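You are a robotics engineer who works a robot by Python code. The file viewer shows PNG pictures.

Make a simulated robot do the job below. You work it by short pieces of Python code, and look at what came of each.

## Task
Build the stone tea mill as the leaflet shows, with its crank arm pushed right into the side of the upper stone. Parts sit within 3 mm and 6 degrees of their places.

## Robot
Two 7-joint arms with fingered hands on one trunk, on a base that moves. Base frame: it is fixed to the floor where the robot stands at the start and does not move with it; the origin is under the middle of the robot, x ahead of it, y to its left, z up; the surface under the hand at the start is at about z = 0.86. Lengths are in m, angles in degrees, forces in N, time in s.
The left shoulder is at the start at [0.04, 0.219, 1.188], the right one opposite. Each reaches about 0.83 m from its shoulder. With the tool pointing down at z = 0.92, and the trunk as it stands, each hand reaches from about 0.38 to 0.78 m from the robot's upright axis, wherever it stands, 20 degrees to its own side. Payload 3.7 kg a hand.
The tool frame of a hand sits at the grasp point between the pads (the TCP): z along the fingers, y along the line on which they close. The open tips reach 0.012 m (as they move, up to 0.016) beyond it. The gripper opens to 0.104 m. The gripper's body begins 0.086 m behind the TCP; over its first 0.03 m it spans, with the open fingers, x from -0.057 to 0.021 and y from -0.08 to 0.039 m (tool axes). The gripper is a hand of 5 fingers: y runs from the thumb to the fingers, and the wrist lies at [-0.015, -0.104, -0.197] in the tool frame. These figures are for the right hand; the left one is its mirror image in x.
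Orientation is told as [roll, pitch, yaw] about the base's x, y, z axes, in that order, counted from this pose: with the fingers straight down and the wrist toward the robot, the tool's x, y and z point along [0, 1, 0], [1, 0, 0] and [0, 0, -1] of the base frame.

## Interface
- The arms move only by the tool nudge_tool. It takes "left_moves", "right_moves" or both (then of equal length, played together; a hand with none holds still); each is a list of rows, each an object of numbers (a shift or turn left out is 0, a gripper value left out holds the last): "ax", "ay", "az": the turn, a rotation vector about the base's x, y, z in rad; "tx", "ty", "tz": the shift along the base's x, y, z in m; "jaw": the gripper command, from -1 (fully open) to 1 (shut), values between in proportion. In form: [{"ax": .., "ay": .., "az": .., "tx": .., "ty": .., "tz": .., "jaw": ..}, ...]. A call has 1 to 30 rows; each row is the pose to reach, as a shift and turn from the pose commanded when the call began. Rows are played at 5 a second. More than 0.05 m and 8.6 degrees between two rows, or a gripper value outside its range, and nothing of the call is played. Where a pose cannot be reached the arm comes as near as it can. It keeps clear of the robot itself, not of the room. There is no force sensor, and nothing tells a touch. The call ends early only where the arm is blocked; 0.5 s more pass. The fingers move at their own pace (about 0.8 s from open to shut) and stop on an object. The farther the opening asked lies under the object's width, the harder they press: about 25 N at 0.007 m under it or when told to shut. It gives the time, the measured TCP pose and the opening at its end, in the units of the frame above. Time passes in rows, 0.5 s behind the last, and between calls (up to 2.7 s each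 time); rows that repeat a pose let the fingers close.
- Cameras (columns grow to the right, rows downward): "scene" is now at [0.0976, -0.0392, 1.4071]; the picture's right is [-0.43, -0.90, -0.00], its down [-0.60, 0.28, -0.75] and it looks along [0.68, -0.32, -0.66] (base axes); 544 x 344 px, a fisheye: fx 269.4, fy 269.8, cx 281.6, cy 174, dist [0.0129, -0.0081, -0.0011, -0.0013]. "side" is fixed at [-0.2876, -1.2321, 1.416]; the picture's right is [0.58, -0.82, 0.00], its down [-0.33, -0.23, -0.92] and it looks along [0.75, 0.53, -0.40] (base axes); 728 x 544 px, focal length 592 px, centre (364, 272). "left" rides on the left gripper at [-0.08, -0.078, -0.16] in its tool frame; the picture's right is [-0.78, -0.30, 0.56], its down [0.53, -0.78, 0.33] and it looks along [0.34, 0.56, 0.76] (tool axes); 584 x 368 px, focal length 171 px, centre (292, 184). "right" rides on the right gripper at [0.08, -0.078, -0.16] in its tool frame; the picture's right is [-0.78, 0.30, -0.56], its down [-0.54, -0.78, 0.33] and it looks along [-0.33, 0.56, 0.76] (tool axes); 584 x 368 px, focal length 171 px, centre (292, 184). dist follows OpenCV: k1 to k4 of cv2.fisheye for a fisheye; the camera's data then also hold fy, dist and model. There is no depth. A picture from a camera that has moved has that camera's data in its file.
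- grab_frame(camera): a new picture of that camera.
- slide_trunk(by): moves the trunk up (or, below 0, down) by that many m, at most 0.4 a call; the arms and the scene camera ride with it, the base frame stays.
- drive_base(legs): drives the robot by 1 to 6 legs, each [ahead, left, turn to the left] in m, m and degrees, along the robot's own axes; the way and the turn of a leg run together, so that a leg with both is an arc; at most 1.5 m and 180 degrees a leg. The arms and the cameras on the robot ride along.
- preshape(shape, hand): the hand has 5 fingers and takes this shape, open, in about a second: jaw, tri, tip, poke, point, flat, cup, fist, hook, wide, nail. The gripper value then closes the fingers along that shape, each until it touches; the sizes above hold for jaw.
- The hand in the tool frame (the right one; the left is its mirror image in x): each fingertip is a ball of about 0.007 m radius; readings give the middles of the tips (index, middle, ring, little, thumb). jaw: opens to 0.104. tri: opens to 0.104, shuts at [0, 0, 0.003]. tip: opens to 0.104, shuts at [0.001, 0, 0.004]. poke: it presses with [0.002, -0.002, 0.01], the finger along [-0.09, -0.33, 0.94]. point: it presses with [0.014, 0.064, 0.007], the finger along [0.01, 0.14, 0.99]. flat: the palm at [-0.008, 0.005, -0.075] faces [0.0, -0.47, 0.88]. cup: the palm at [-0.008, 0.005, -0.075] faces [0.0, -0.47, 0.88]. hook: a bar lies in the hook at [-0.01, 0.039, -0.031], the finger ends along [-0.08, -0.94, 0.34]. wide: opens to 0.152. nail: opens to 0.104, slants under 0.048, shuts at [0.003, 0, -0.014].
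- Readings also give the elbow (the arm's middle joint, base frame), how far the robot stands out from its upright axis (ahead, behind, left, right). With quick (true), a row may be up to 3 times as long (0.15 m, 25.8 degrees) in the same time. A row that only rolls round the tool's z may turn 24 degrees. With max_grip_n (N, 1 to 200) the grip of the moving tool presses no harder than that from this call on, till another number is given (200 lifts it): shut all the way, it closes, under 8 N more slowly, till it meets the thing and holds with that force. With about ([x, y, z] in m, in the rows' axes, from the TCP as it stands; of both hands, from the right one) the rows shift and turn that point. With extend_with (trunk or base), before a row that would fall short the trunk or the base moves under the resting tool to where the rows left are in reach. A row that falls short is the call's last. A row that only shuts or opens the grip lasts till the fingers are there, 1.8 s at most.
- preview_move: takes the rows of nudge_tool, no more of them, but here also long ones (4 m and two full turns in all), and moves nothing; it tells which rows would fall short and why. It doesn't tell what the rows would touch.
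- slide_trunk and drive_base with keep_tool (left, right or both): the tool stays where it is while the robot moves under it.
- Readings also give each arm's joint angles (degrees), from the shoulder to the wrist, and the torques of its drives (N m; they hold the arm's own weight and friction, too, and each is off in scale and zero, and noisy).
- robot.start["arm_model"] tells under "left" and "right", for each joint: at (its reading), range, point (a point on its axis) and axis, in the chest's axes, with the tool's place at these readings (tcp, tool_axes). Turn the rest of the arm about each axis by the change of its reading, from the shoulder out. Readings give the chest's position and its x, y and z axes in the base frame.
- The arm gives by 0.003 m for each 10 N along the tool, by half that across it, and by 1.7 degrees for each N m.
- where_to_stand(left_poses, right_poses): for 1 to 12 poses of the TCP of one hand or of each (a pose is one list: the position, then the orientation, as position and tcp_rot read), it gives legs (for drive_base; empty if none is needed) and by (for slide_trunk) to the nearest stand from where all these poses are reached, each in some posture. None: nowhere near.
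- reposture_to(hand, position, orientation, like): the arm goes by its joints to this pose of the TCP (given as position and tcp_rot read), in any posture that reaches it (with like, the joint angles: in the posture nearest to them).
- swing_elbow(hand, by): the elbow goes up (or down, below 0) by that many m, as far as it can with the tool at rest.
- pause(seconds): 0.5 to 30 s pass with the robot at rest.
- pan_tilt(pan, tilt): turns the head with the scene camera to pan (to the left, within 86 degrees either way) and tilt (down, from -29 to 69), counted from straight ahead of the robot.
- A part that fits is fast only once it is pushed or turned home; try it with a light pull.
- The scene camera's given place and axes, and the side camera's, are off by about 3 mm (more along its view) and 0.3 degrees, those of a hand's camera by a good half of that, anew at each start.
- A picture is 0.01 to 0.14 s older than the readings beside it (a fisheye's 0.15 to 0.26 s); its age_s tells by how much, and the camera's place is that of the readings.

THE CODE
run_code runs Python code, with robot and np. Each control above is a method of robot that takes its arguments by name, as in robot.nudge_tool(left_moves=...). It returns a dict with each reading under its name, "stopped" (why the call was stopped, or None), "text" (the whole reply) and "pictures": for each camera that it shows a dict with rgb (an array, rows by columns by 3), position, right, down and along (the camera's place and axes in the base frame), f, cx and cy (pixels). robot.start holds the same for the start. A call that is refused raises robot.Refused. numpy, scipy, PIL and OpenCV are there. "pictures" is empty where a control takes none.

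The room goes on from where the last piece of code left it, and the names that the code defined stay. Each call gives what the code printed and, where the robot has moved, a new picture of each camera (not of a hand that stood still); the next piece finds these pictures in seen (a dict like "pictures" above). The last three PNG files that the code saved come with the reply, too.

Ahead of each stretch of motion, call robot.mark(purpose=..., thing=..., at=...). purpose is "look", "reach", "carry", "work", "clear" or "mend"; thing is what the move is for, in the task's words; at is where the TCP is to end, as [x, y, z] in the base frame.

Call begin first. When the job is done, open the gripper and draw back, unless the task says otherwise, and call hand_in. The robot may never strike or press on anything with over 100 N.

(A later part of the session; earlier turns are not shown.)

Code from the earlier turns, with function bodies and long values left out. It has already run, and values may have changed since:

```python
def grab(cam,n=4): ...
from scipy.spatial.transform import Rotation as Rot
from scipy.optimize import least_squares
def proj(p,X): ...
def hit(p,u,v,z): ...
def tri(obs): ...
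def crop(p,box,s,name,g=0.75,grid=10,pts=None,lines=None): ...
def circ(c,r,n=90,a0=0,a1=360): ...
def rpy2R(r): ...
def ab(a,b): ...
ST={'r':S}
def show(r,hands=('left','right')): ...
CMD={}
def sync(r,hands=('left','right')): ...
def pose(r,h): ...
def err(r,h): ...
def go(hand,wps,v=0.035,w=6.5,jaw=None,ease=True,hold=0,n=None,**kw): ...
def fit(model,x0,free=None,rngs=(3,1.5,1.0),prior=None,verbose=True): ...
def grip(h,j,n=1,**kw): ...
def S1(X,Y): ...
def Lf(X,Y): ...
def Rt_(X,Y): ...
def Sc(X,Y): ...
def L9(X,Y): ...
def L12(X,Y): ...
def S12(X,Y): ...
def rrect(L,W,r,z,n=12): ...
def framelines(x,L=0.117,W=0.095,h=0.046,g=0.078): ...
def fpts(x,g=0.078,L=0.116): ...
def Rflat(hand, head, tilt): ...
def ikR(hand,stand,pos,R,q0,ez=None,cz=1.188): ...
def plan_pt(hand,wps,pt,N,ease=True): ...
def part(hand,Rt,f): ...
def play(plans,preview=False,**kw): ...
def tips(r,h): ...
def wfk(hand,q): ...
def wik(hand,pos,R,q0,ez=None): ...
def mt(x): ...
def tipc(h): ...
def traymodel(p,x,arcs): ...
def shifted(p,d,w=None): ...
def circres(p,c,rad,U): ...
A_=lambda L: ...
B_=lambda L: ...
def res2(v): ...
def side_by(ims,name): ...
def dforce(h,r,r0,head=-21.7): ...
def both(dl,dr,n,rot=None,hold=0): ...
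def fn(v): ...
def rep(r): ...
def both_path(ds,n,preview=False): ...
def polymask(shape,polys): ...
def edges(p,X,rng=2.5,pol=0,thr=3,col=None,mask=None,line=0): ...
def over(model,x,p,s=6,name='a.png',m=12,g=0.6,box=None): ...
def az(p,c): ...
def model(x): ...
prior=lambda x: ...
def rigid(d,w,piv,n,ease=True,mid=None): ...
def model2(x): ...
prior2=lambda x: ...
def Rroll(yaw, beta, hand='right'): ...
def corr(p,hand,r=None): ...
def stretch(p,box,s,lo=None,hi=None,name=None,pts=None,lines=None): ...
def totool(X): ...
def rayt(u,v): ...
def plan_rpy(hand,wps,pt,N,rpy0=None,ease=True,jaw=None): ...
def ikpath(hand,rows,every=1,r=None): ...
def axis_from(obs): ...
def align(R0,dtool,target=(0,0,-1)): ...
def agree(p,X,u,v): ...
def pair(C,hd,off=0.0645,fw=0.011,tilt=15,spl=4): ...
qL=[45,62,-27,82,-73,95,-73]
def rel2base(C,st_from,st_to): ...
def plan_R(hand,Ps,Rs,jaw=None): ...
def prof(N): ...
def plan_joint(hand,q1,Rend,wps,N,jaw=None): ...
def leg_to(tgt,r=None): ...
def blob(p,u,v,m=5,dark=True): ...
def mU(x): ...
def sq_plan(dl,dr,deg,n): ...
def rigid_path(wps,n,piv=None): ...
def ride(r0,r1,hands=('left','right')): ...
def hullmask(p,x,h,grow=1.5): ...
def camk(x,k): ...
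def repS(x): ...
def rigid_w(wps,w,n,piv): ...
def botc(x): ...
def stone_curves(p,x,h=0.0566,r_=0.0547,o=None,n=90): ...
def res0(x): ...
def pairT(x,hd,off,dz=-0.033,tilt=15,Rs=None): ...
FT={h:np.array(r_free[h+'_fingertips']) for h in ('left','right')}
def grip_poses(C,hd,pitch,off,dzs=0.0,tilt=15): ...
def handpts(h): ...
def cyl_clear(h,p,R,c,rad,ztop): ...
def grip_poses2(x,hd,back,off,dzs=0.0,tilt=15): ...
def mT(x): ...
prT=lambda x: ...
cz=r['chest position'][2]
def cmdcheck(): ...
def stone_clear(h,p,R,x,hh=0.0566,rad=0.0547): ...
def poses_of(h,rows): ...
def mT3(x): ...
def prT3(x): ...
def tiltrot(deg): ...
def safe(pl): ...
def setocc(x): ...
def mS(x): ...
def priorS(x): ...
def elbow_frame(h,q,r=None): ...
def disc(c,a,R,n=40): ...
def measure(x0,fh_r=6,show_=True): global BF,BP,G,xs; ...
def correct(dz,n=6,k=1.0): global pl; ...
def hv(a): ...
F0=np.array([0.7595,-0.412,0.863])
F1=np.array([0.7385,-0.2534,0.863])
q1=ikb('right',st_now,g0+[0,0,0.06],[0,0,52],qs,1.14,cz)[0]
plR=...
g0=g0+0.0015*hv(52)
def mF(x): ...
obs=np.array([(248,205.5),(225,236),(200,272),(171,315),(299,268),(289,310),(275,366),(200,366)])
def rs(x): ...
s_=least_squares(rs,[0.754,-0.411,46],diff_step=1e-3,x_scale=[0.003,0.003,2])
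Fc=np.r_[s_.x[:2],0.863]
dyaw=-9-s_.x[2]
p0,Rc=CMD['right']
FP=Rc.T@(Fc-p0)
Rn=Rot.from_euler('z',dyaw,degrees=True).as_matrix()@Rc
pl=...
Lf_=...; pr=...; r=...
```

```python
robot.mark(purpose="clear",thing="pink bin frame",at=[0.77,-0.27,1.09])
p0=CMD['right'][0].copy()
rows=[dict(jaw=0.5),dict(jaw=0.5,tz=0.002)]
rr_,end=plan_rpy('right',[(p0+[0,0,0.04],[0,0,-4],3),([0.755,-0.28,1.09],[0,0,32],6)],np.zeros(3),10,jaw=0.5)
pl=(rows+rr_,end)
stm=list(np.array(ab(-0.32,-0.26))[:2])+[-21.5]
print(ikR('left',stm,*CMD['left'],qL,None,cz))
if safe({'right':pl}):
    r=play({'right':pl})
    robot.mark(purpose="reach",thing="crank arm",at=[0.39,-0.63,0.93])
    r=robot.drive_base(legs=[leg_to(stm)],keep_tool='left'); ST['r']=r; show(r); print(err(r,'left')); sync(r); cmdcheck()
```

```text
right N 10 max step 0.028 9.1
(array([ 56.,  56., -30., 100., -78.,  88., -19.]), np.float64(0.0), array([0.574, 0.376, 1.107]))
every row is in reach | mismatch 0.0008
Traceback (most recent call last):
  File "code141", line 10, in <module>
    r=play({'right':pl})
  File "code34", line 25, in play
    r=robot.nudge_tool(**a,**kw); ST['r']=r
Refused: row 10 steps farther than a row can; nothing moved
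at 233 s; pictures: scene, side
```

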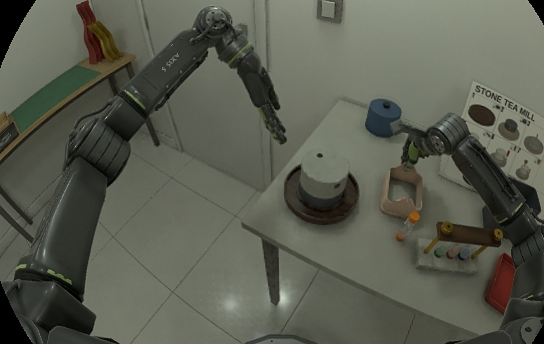

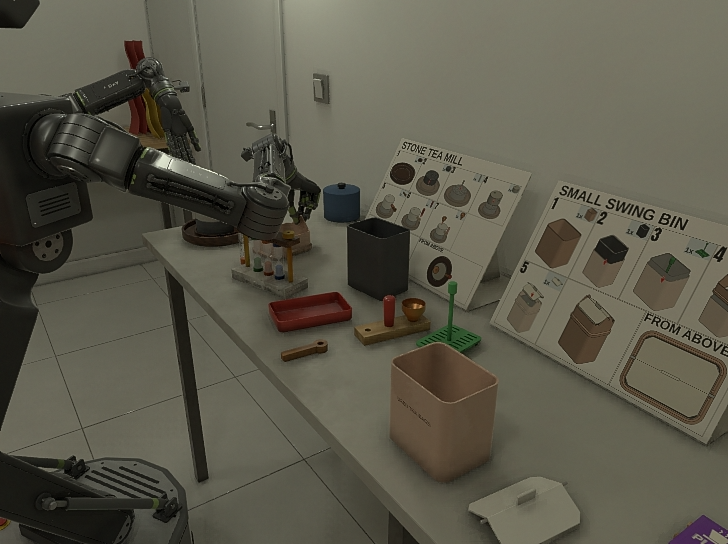

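```python
rr_,end=plan_rpy('right',[(p0+[0,0,0.04],[0,0,-4],3),([0.755,-0.28,1.09],[0,0,32],7)],np.zeros(3),11,jaw=0.5)
pl=(rows+rr_,end)
if safe({'right':pl}):
    r=play({'right':pl})
    robot.mark(purpose="reach",thing="crank arm",at=[0.39,-0.63,0.93])
    r=robot.drive_base(legs=[leg_to(stm)],keep_tool='left'); ST['r']=r; show(r); print(err(r,'left')); sync(r); cmdcheck()
```

```text
right N 11 max step 0.024 8.0
every row is in reach | mismatch 0.0008
right err [ 0.8 -2.   0.1] [0.06 0.28 0.1 ]
t 237.6 stopped None base [0.1933, -0.0317, 10.1] chest [0.1956, -0.0341, 1.1962]
right [0.7558, -0.282, 1.0901] [0.2, 0.2, 32.1] gap 0.0269 q [61.5, 62.3, -33.6, 99.6, 77.0, -85.2, 5.4] el [0.4634, -0.4896, 1.1367] tq [11.36, 6.65, 5.83, 1.52, -0.18, 0.9, 0.15]
t 242.5 stopped None base [0.2177, -0.0016, -20.8] chest [0.2195, -0.0021, 1.198]
left [0.7558, 0.0277, 1.1206] [45.2, 74.3, 142.6] gap 0.0003 q [66.0, 65.7, -46.8, 102.5, -68.3, 78.6, -21.8] el [0.5652, 0.4065, 1.1488] tq [7.37, 5.33, 4.39, -0.26, 0.52, -0.39, -0.15]
right [0.5717, -0.5018, 1.0896] [0.2, 0.3, 1.0] gap 0.0269 q [61.5, 62.2, -33.7, 99.3, 76.9, -85.1, 5.2] el [0.2119, -0.5318, 1.1383] tq [11.92, 6.49, 5.8, 1.11, -0.14, 0.84, 0.08]
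(array([-0.9,  8.3, -0.6]), array([ 0.24, -0.01,  0.47]))
every row is in reach
left fingertips at the last pose, as now bent (base frame): [[0.744, 0.068, 1.03], [0.72, 0.06, 1.024], [0.7, 0.061, 1.038], [0.682, 0.066, 1.064], [0.777, 0.087, 1.067]]
right fingertips at the last pose, as now bent (base frame): [[0.591, -0.495, 1.086], [0.591, -0.512, 1.086], [0.565, -0.529, 1.145], [0.563, -0.54, 1.152], [0.55, -0.504, 1.087]]
left mine [[0.743, 0.07, 1.031], [0.72, 0.062, 1.024], [0.701, 0.063, 1.039], [0.682, 0.067, 1.065], [0.778, 0.088, 1.067]]
right mine [[0.592, -0.492, 1.086], [0.591, -0.51, 1.085], [0.566, -0.527, 1.144], [0.564, -0.538, 1.152], [0.55, -0.502, 1.087]]
at 242 s; pictures: scene, right, left, side
```

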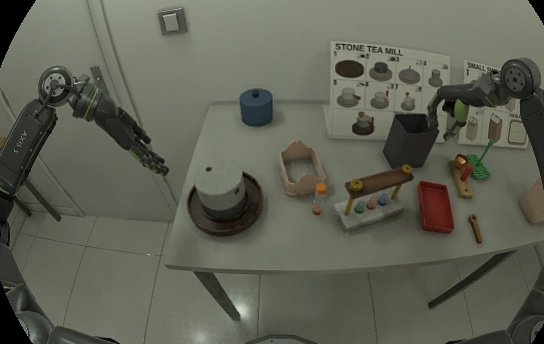

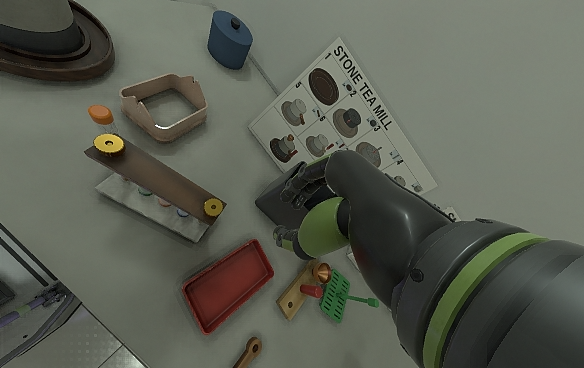

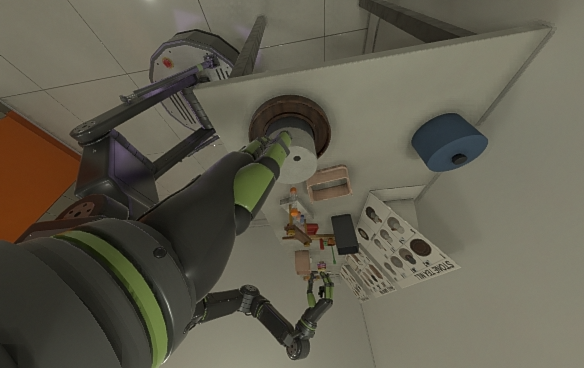

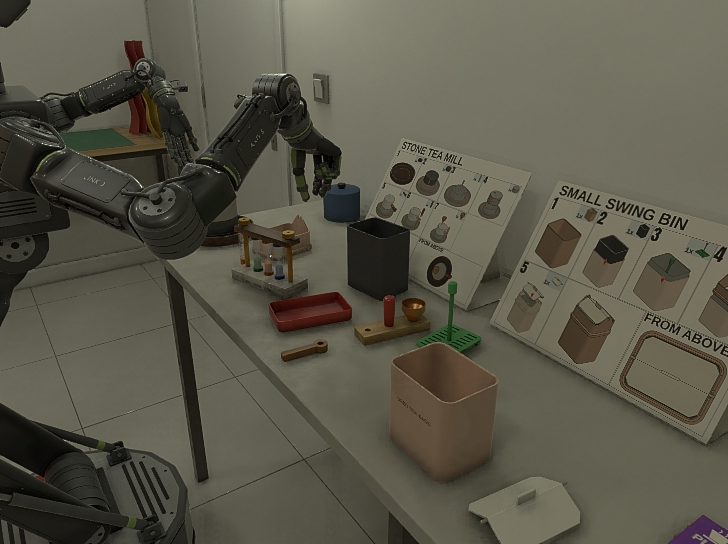

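```python
for h in FT: CMD[h]=(CMD[h][0]+[0,-0.002,0],CMD[h][1])
st_now=r['robot x, y, heading']; cz=r['chest position'][2]
G={'scene':grab('scene',8),'right':corr(grab('right',8),'right'),'side':grab('side',8)}
crop(G['side'],(272,325,338,375),16,'a.png',g=0.6)
side_by([crop(G['scene'],(458,205,494,250),16,None,g=0.7),crop(G['right'],(225,325,275,368),14,None,g=0.7)],'b.png')
crop(G['right'],(240,30,450,210),6,'c.png',g=0.7)
```

```text
at 242 s; pictures: a.png, b.png, c.png
```

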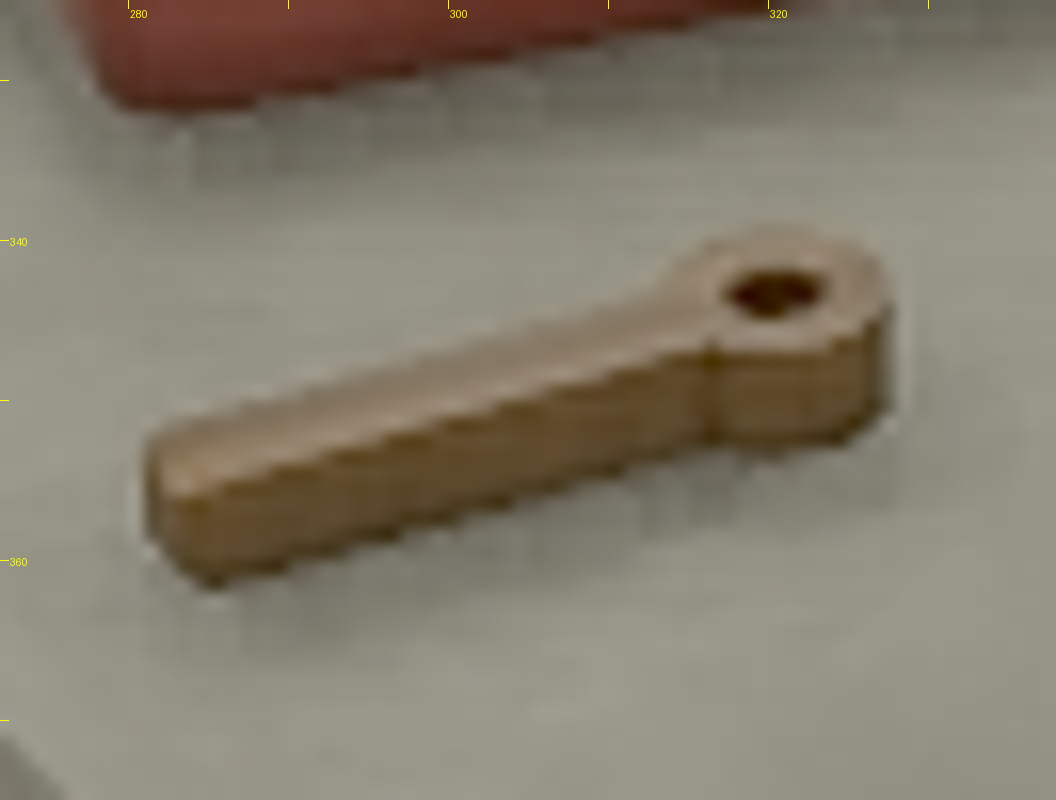

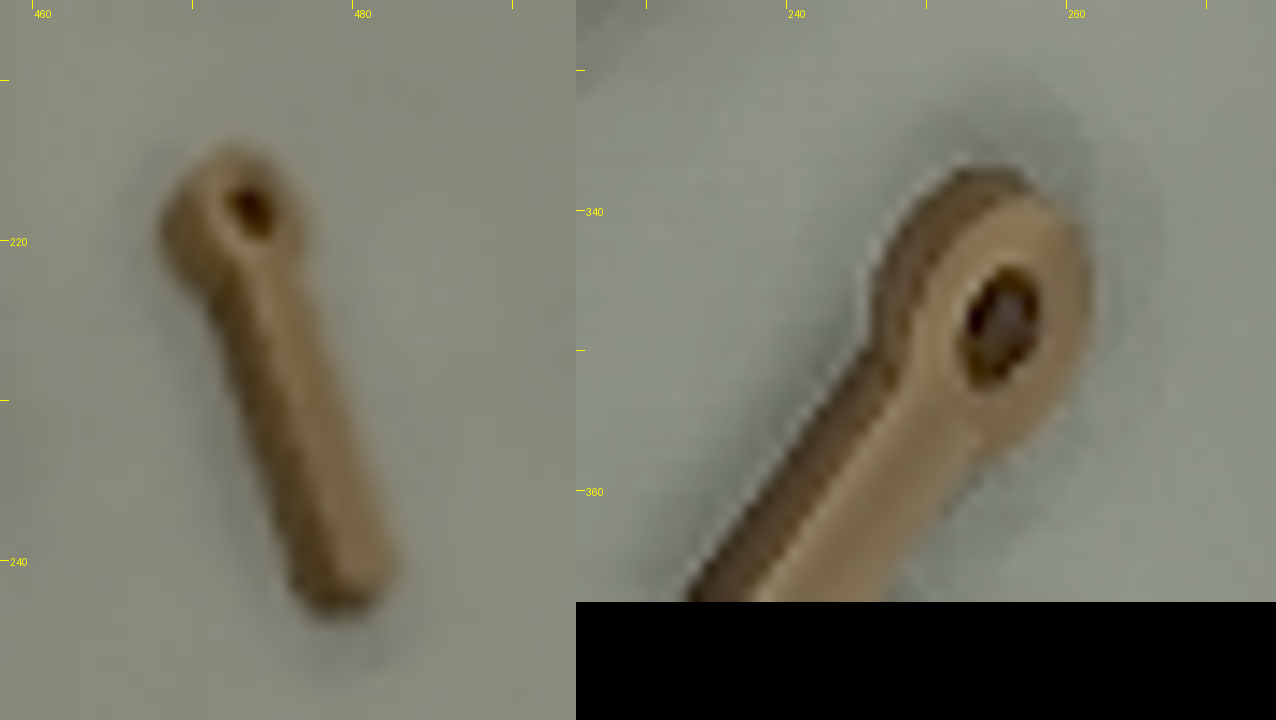

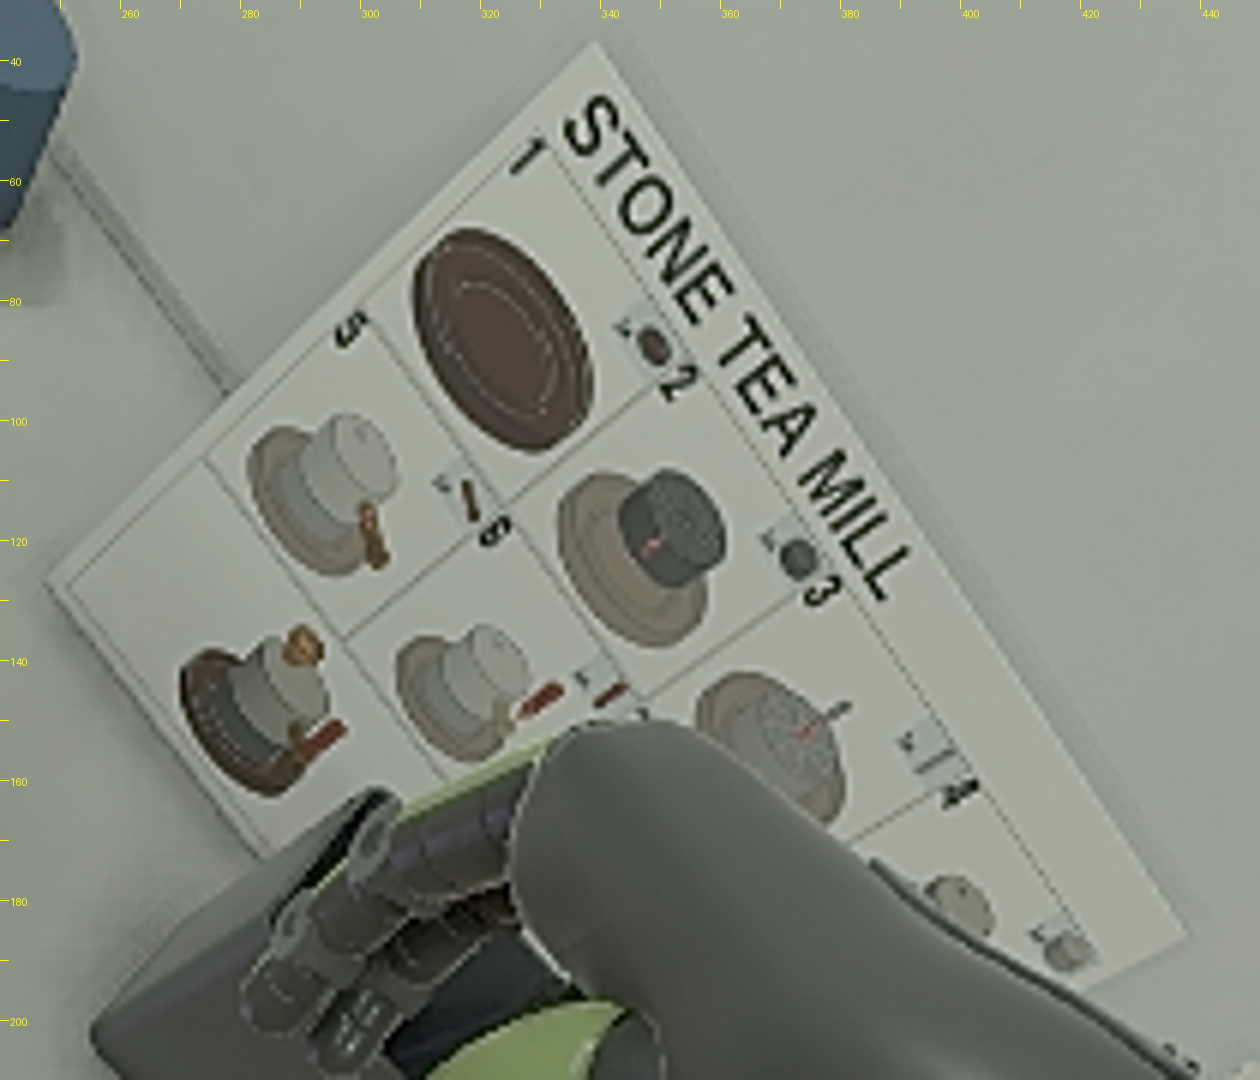

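```python
def crank_outline(L,w,Re,ch=0.0015):
    a0=np.degrees(np.arcsin(w/2/Re)); out=[]
    xs_=np.linspace(L-ch-0.001,np.sqrt(Re**2-w*w/4)+0.001,22)
    out.append((np.c_[xs_,np.full(22,w/2)],np.tile([0,1.],(22,1))))
    t=np.radians(np.linspace(a0+8,360-a0-8,36)); out.append((Re*np.c_[np.cos(t),np.sin(t)],np.c_[np.cos(t),np.sin(t)]))
    out.append((np.c_[xs_[::-1],np.full(22,-w/2)],np.tile([0,-1.],(22,1))))
    out.append((np.c_[np.full(7,L),np.linspace(-w/2+ch+0.001,w/2-ch-0.001,7)],np.tile([1.,0],(7,1))))
    return out
VIS={}
def crank_curves(p,c,Rc,dims,o,key=None):
    L,w,t,Re,Rh=dims; out=[]; v=(p['position']-c)@Rc
    for i,(P2,N2) in enumerate(crank_outline(L,w,Re)):
        dz=t/2-(0.0012 if i==3 else 0)
        out.append((p,np.c_[P2,np.full(len(P2),dz)]@Rc.T+c,o))
        k=(key,i)
        if key is None or k not in VIS: VIS[k]=((v[:2]-P2)*N2).sum(1)/np.linalg.norm(v)>0.15
        m=VIS[k]
        if m.sum()>=3:
            idx=np.where(m)[0]
            for seg in np.split(idx,np.where(np.diff(idx)>1)[0]+1):
                if len(seg)>=3: out.append((p,np.c_[P2[seg],np.full(len(seg),-dz)]@Rc.T+c,o))
    out.append((p,circ([0,0,t/2],Rh,24,0,345)@Rc.T+c,o))
    return out
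B={'scene':blob(G['scene'],473.7,218.3,2),'side':blob(G['side'],320.4,343.3,3),'right':blob(G['right'],255.3,348.2,4)}; print(B)
EY,e=tri([(G[c],*B[c]) for c in B]); print(EY,e)
EY=hit(G['right'],255.3,348.2,0.8745); print(EY)
G2={c:agree(G[c],EY,*B[c]) for c in G}
def mC(x):
    Rc=Rot.from_euler('z',x[2],degrees=True).as_matrix(); c=np.array([x[0],x[1],0.8745-x[5]/2])
    return sum([crank_curves(G2[k],c,Rc,x[3:8],dict(thr=4),k) for k in G2],[])
VIS={}; xc=fit(mC,[EY[0],EY[1],156,0.074,0.013,0.013,0.012,0.005],None,rngs=(2,1.2,0.8))
side_by([over(mC,xc,G2['scene'],16,None,m=5),over(mC,xc,G2['side'],14,None,m=5)],'a.png')
```

```text
{'scene': (np.float64(473.8224096385542), np.float64(218.06096385542168)), 'side': (np.float64(320.54287974683547), np.float64(343.4068037974684)), 'right': (np.float64(255.27122114668654), np.float64(348.4542069992554))}
[ 0.4177 -0.6389  0.8749] [-0.58  0.35  1.1  -0.46 -0.67  0.5 ]
[ 0.4188 -0.64    0.8745]
fit [  0.4188  -0.64   154.405    0.0738   0.0137   0.0133   0.0128   0.0055] n 388 mad px 0.12 sd [0.0001 0.0001 0.1326 0.0002 0.0002 0.0001 0.0001 0.0001]
at 242 s; pictures: a.png
```

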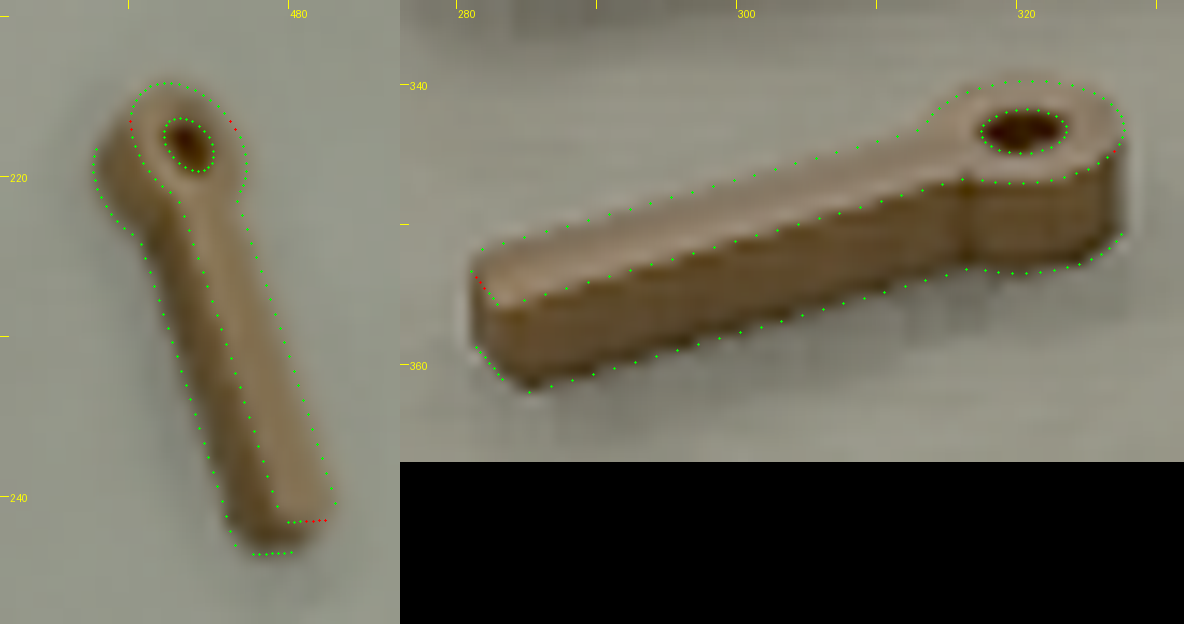

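```python
BETA=8; CD=xc[3:8].copy()
Rp=Rroll(xc[2]-90,BETA); gp=np.array([xc[0],xc[1],0.8728])+0.0288*hv(xc[2])+0.002*hv(xc[2]-90)
pl=plan_rpy('right',[([0.47,-0.585,1.04],[-3,0,35],5),(gp+[0,0,0.042],[-BETA,0,xc[2]-90],6)],np.zeros(3),13,jaw=0.52)
ikpath('right',pl[0],4)
if safe({'right':pl}):
    r=play({'right':pl}); print(r['right_fingertips'])
    pr=corr(grab('right',8),'right')
    def mC1(x):
        Rc=Rot.from_euler('z',x[2],degrees=True).as_matrix(); c=np.array([x[0],x[1],0.8745-x[5]/2])
        return crank_curves(pr,c,Rc,x[3:8],dict(thr=4),'r')
    over(mC1,xc,pr,10,'a.png',m=25)
```

```text
right N 13 max step 0.029 6.9
0 [ 0.561 -0.513  1.087] [-0.  0.  4.] [ 60.  64. -32.  97.  80. -84.  -1.] 0.0 el [ 0.204 -0.529  1.14 ] cam [ 0.478 -0.439  1.247]
4 [ 0.484 -0.576  1.051] [-2.  0. 30.] [ 45.  75. -25.  86. 103. -83. -46.] 0.0 el [ 0.141 -0.53   1.15 ] cam [ 0.373 -0.54   1.207]
8 [ 0.426 -0.612  0.987] [-5.  0. 51.] [ 33.  79. -24.  76. 114. -87. -82.] 0.0 el [ 0.117 -0.526  1.152] cam [ 0.303 -0.613  1.138]
12 [ 0.394 -0.626  0.915] [-8.  0. 64.] [  25.   77.  -25.   68.  116.  -88. -106.] 0.0 el [ 0.116 -0.523  1.135] cam [ 0.268 -0.652  1.062]
every row is in reach | mismatch 0.0015
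right err [ 0.4 -1.  -0.2] [ 0.05 -0.13 -0.11]
t 246.2 stopped None base [0.2177, -0.0016, -20.8] chest [0.2182, -0.0022, 1.1981]
right [0.3941, -0.6268, 0.9146] [-8.1, -0.1, 64.3] gap 0.0269 q [25.0, 77.5, -24.8, 68.9, 116.9, -87.2, -105.5] el [0.1115, -0.5259, 1.1397] tq [7.23, 16.75, 6.26, 1.35, 0.85, 0.07, 0.14]
[[0.0086, 0.0193, 0.0035], [-0.0092, 0.0189, 0.0035], [-0.025, -0.0063, -0.0544], [-0.0355, -0.0088, -0.062], [0.0005, -0.0213, 0.0027]]
at 246 s; pictures: scene, right, side, a.png
```

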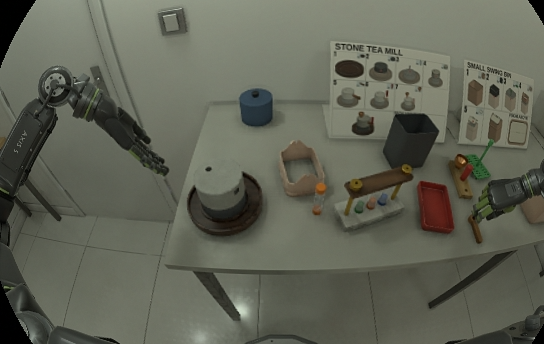

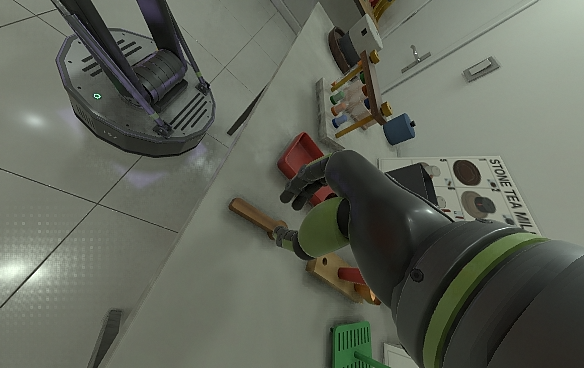

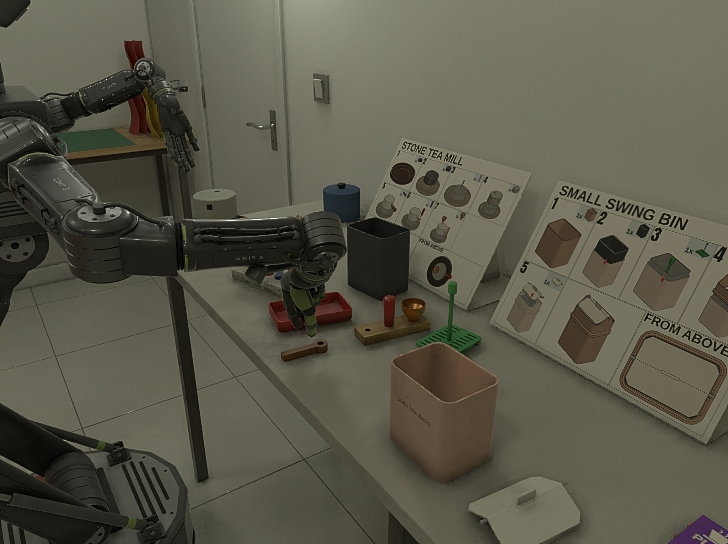

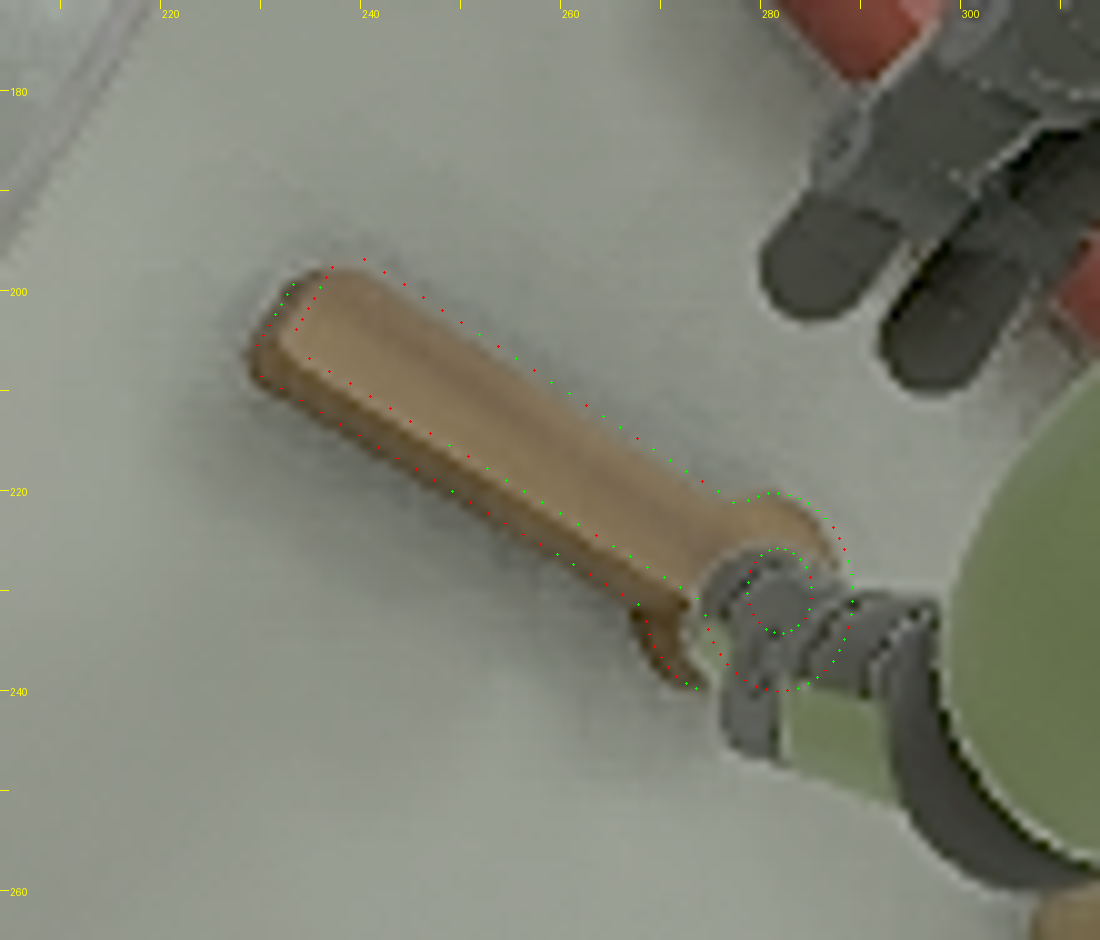

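```python
mth=np.zeros((368,584),np.uint8); mth[224:262,272:320]=1
def mC1(x):
    Rc=Rot.from_euler('z',x[2],degrees=True).as_matrix(); c=np.array([x[0],x[1],0.8745-x[5]/2])
    return crank_curves(pr,c,Rc,x[3:8],dict(thr=4,mask=mth),'r')
xc2=fit(mC1,xc,[0,1,2,3,4],rngs=(2,1.2,0.8))
p_,R_=pose(r,'right'); off=p_-CMD['right'][0]
gp=np.array([xc2[0],xc2[1],0.8725])+0.0288*hv(xc2[2])+0.002*hv(xc2[2]-90)-off*0.5; print(gp,CMD['right'][0])
r_free=r
r=go('right',[(gp,Rroll(xc2[2]-90,BETA))],n=5); print(tips(r,'right')[[0,1,4]],r['right_fingertips'],dforce('right',r,r_free)[0])
pr=corr(grab('right',6),'right'); over(mC1,xc2,pr,8,'a.png',m=25)
```

```text
fit [  0.4164  -0.64   154.6254   0.0727   0.0136   0.0133   0.0128   0.0055] n 94 mad px 0.08 sd [0.0002 0.0001 0.1134 0.0002 0.0001]
[ 0.3911 -0.6253  0.8726] [ 0.3937 -0.6258  0.9148]
rows 5 err mm/deg [0.7 0.  0.5] [ 0.   -0.   -0.13]
t 247.7 stopped None base [0.2177, -0.0016, -20.8] chest [0.2187, -0.0018, 1.2003]
right [0.3918, -0.6253, 0.8731] [-8.0, 0.0, 64.5] gap 0.027 q [22.2, 75.0, -27.0, 66.5, 116.9, -83.3, -109.8] el [0.1168, -0.5216, 1.1209] tq [6.86, 16.02, 5.14, 1.03, 0.44, -0.06, 0.09]
[[ 0.3929 -0.6044  0.8684]
 [ 0.4086 -0.6124  0.8709]
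 [ 0.3825 -0.6445  0.8704]] [[0.0086, 0.0193, 0.0035], [-0.0092, 0.0189, 0.0035], [-0.025, -0.0063, -0.0544], [-0.0355, -0.0088, -0.062], [0.0005, -0.0213, 0.0027]] [ 0.5 -0.3  2.1]
at 248 s; pictures: scene, right, side, a.png
```

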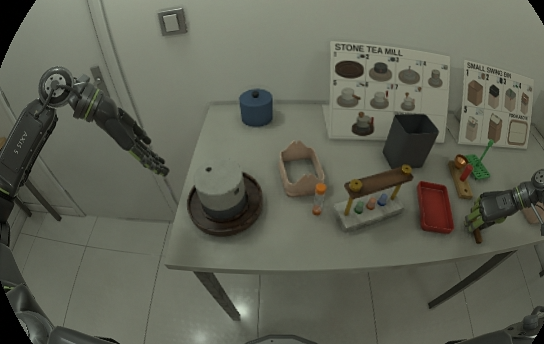

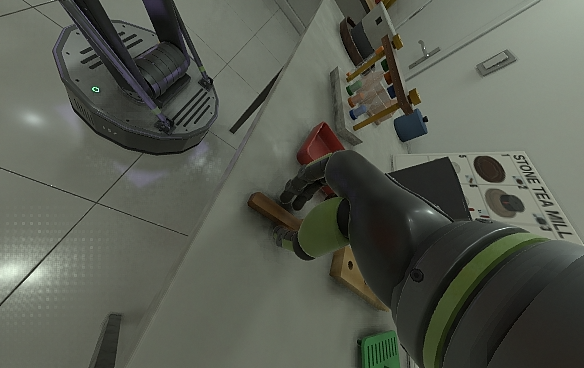

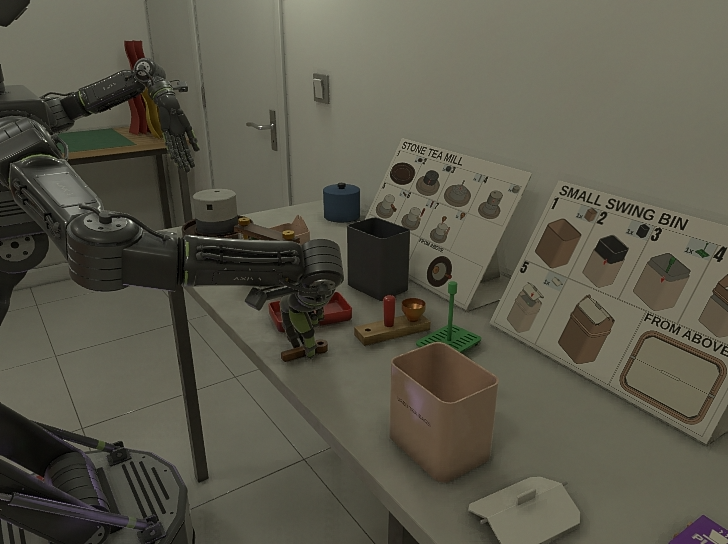

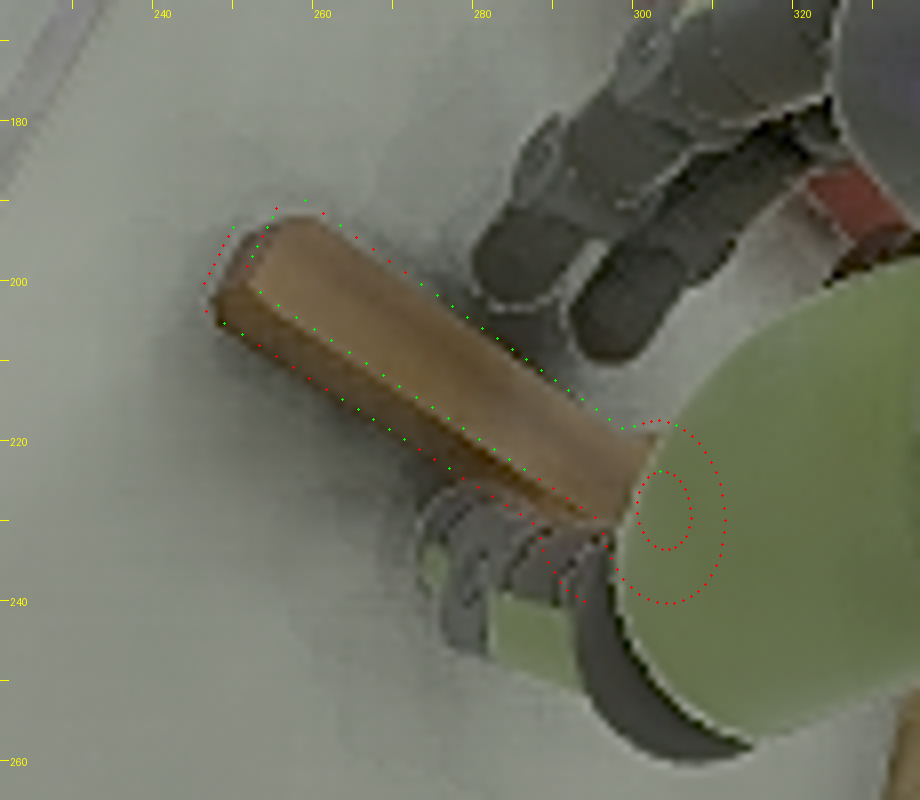

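```python
r=grip('right',1,max_grip_n=15); print(tips(r,'right')[[0,1,4]],dforce('right',r,r_free)[0])
pr=corr(grab('right',8),'right'); over(mC1,xc2,pr,8,'a.png',m=25)
psd=grab('side',6); crop(psd,(265,310,345,375),13,'b.png',g=0.6)
```

```text
err [ 0.5 -0.1  0.6] [-0.04 -0.09 -0.33]
t 249.2 stopped None base [0.2177, -0.0016, -20.8] chest [0.2188, -0.0017, 1.2003]
right [0.3916, -0.6254, 0.8732] [-8.1, 0.0, 64.3] gap 0.0104 q [22.2, 75.1, -27.0, 66.5, 116.9, -83.3, -109.7] el [0.1159, -0.5203, 1.1251] tq [6.64, 15.72, 5.12, 1.05, 0.43, 0.1, 0.06]
[[0.0093, 0.0103, 0.0037], [-0.0088, 0.0118, 0.0036], [-0.0249, -0.0067, -0.06], [-0.0359, -0.0083, -0.066], [-0.0004, -0.0134, 0.0019]]
[[ 0.3882 -0.6124  0.8682]
 [ 0.405  -0.6188  0.8709]
 [ 0.3864 -0.6378  0.8714]] [-0.1 -0.7  2.7]
at 249 s; pictures: scene, right, side, a.png, b.png
```

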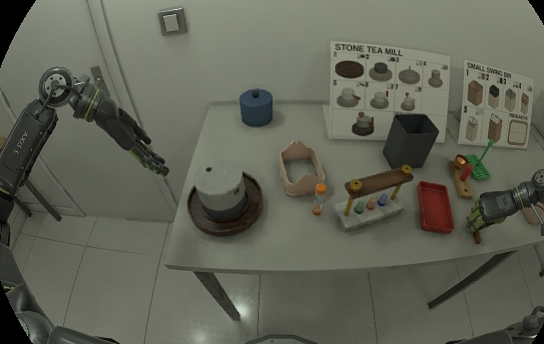

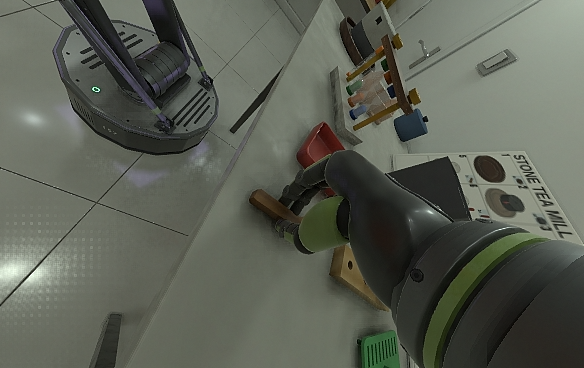

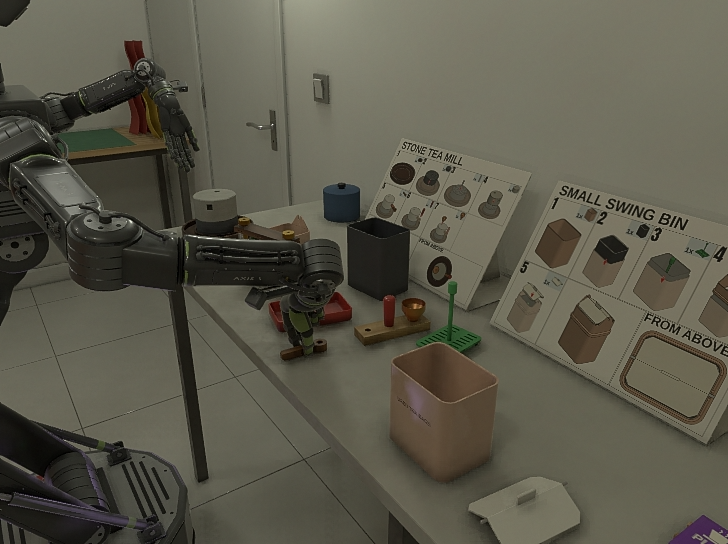

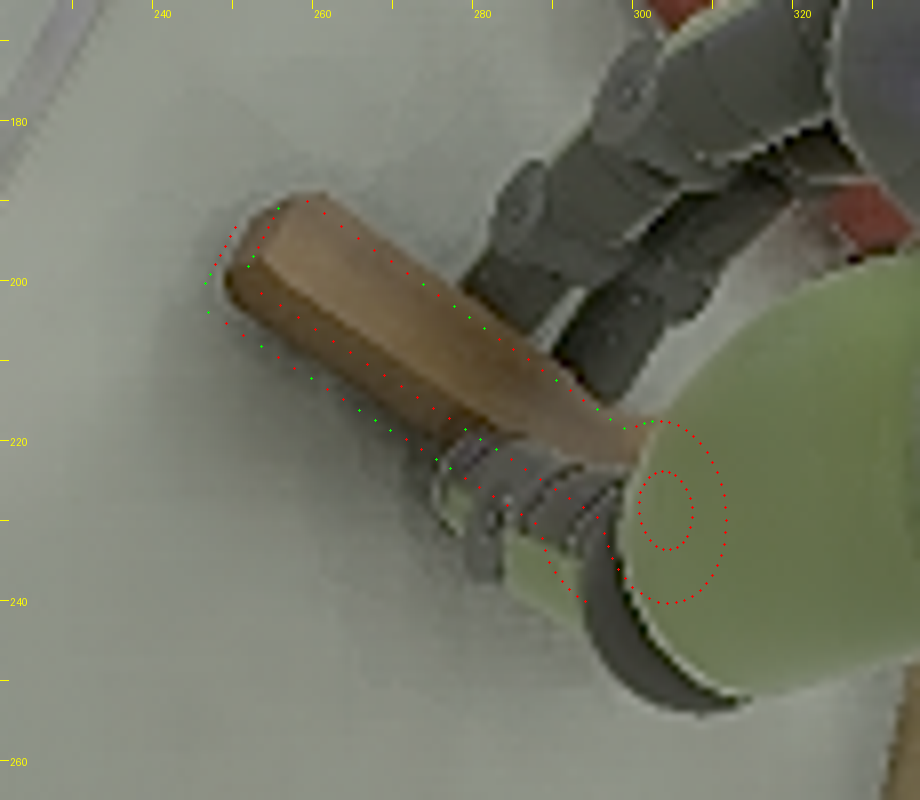

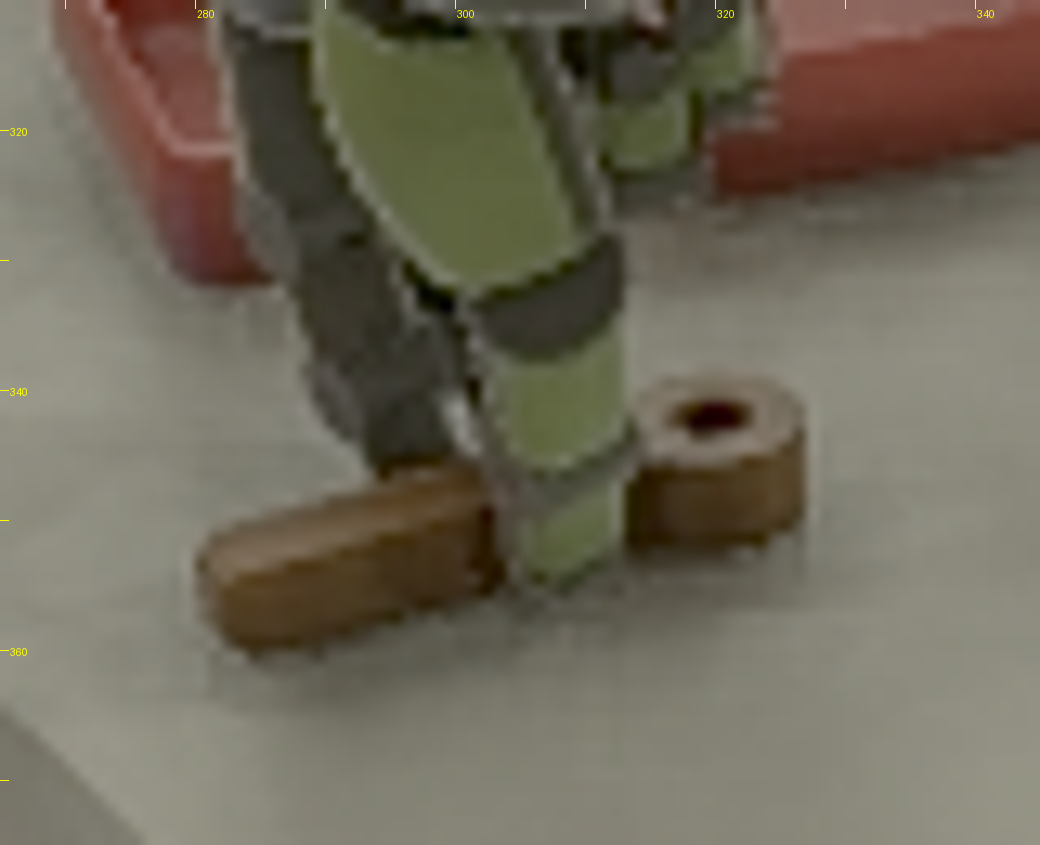

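```python
robot.mark(purpose="carry",thing="crank arm",at=[0.63,-0.11,0.955])
r=go('right',[(CMD['right'][0]+[0.002,0.004,0.045],None)],n=5); print(r['right_fingertips'])
G={'scene':grab('scene',8),'right':corr(grab('right',8),'right'),'side':grab('side',8)}
p_,R_=pose(r,'right')
crop(G['right'],(235,175,315,245),12,'a.png',g=0.65)
u=proj(G['side'],p_); crop(G['side'],(u[0]-35,u[1]-25,u[0]+35,u[1]+25),15,'b.png',g=0.6)
u=proj(G['scene'],p_); crop(G['scene'],(u[0]-25,u[1]-25,u[0]+25,u[1]+25),15,'c.png',g=0.7)
```

```text
rows 5 err mm/deg [-0.5 -0.8  1.4] [-0.13 -0.05 -0.23]
t 250.7 stopped None base [0.2177, -0.0016, -20.8] chest [0.2187, -0.0022, 1.2003]
right [0.3926, -0.6221, 0.919] [-8.1, 0.1, 64.4] gap 0.0107 q [23.4, 79.0, -25.0, 70.8, 118.6, -85.8, -105.3] el [0.1055, -0.5261, 1.1403] tq [7.13, 16.68, 6.18, 1.34, 0.84, 0.11, 0.16]
[[0.0093, 0.0103, 0.0037], [-0.0088, 0.0118, 0.0036], [-0.0249, -0.0043, -0.0665], [-0.0363, -0.0049, -0.0711], [-0.0004, -0.0134, 0.0019]]
at 251 s; pictures: scene, right, side, a.png, b.png, c.png
```

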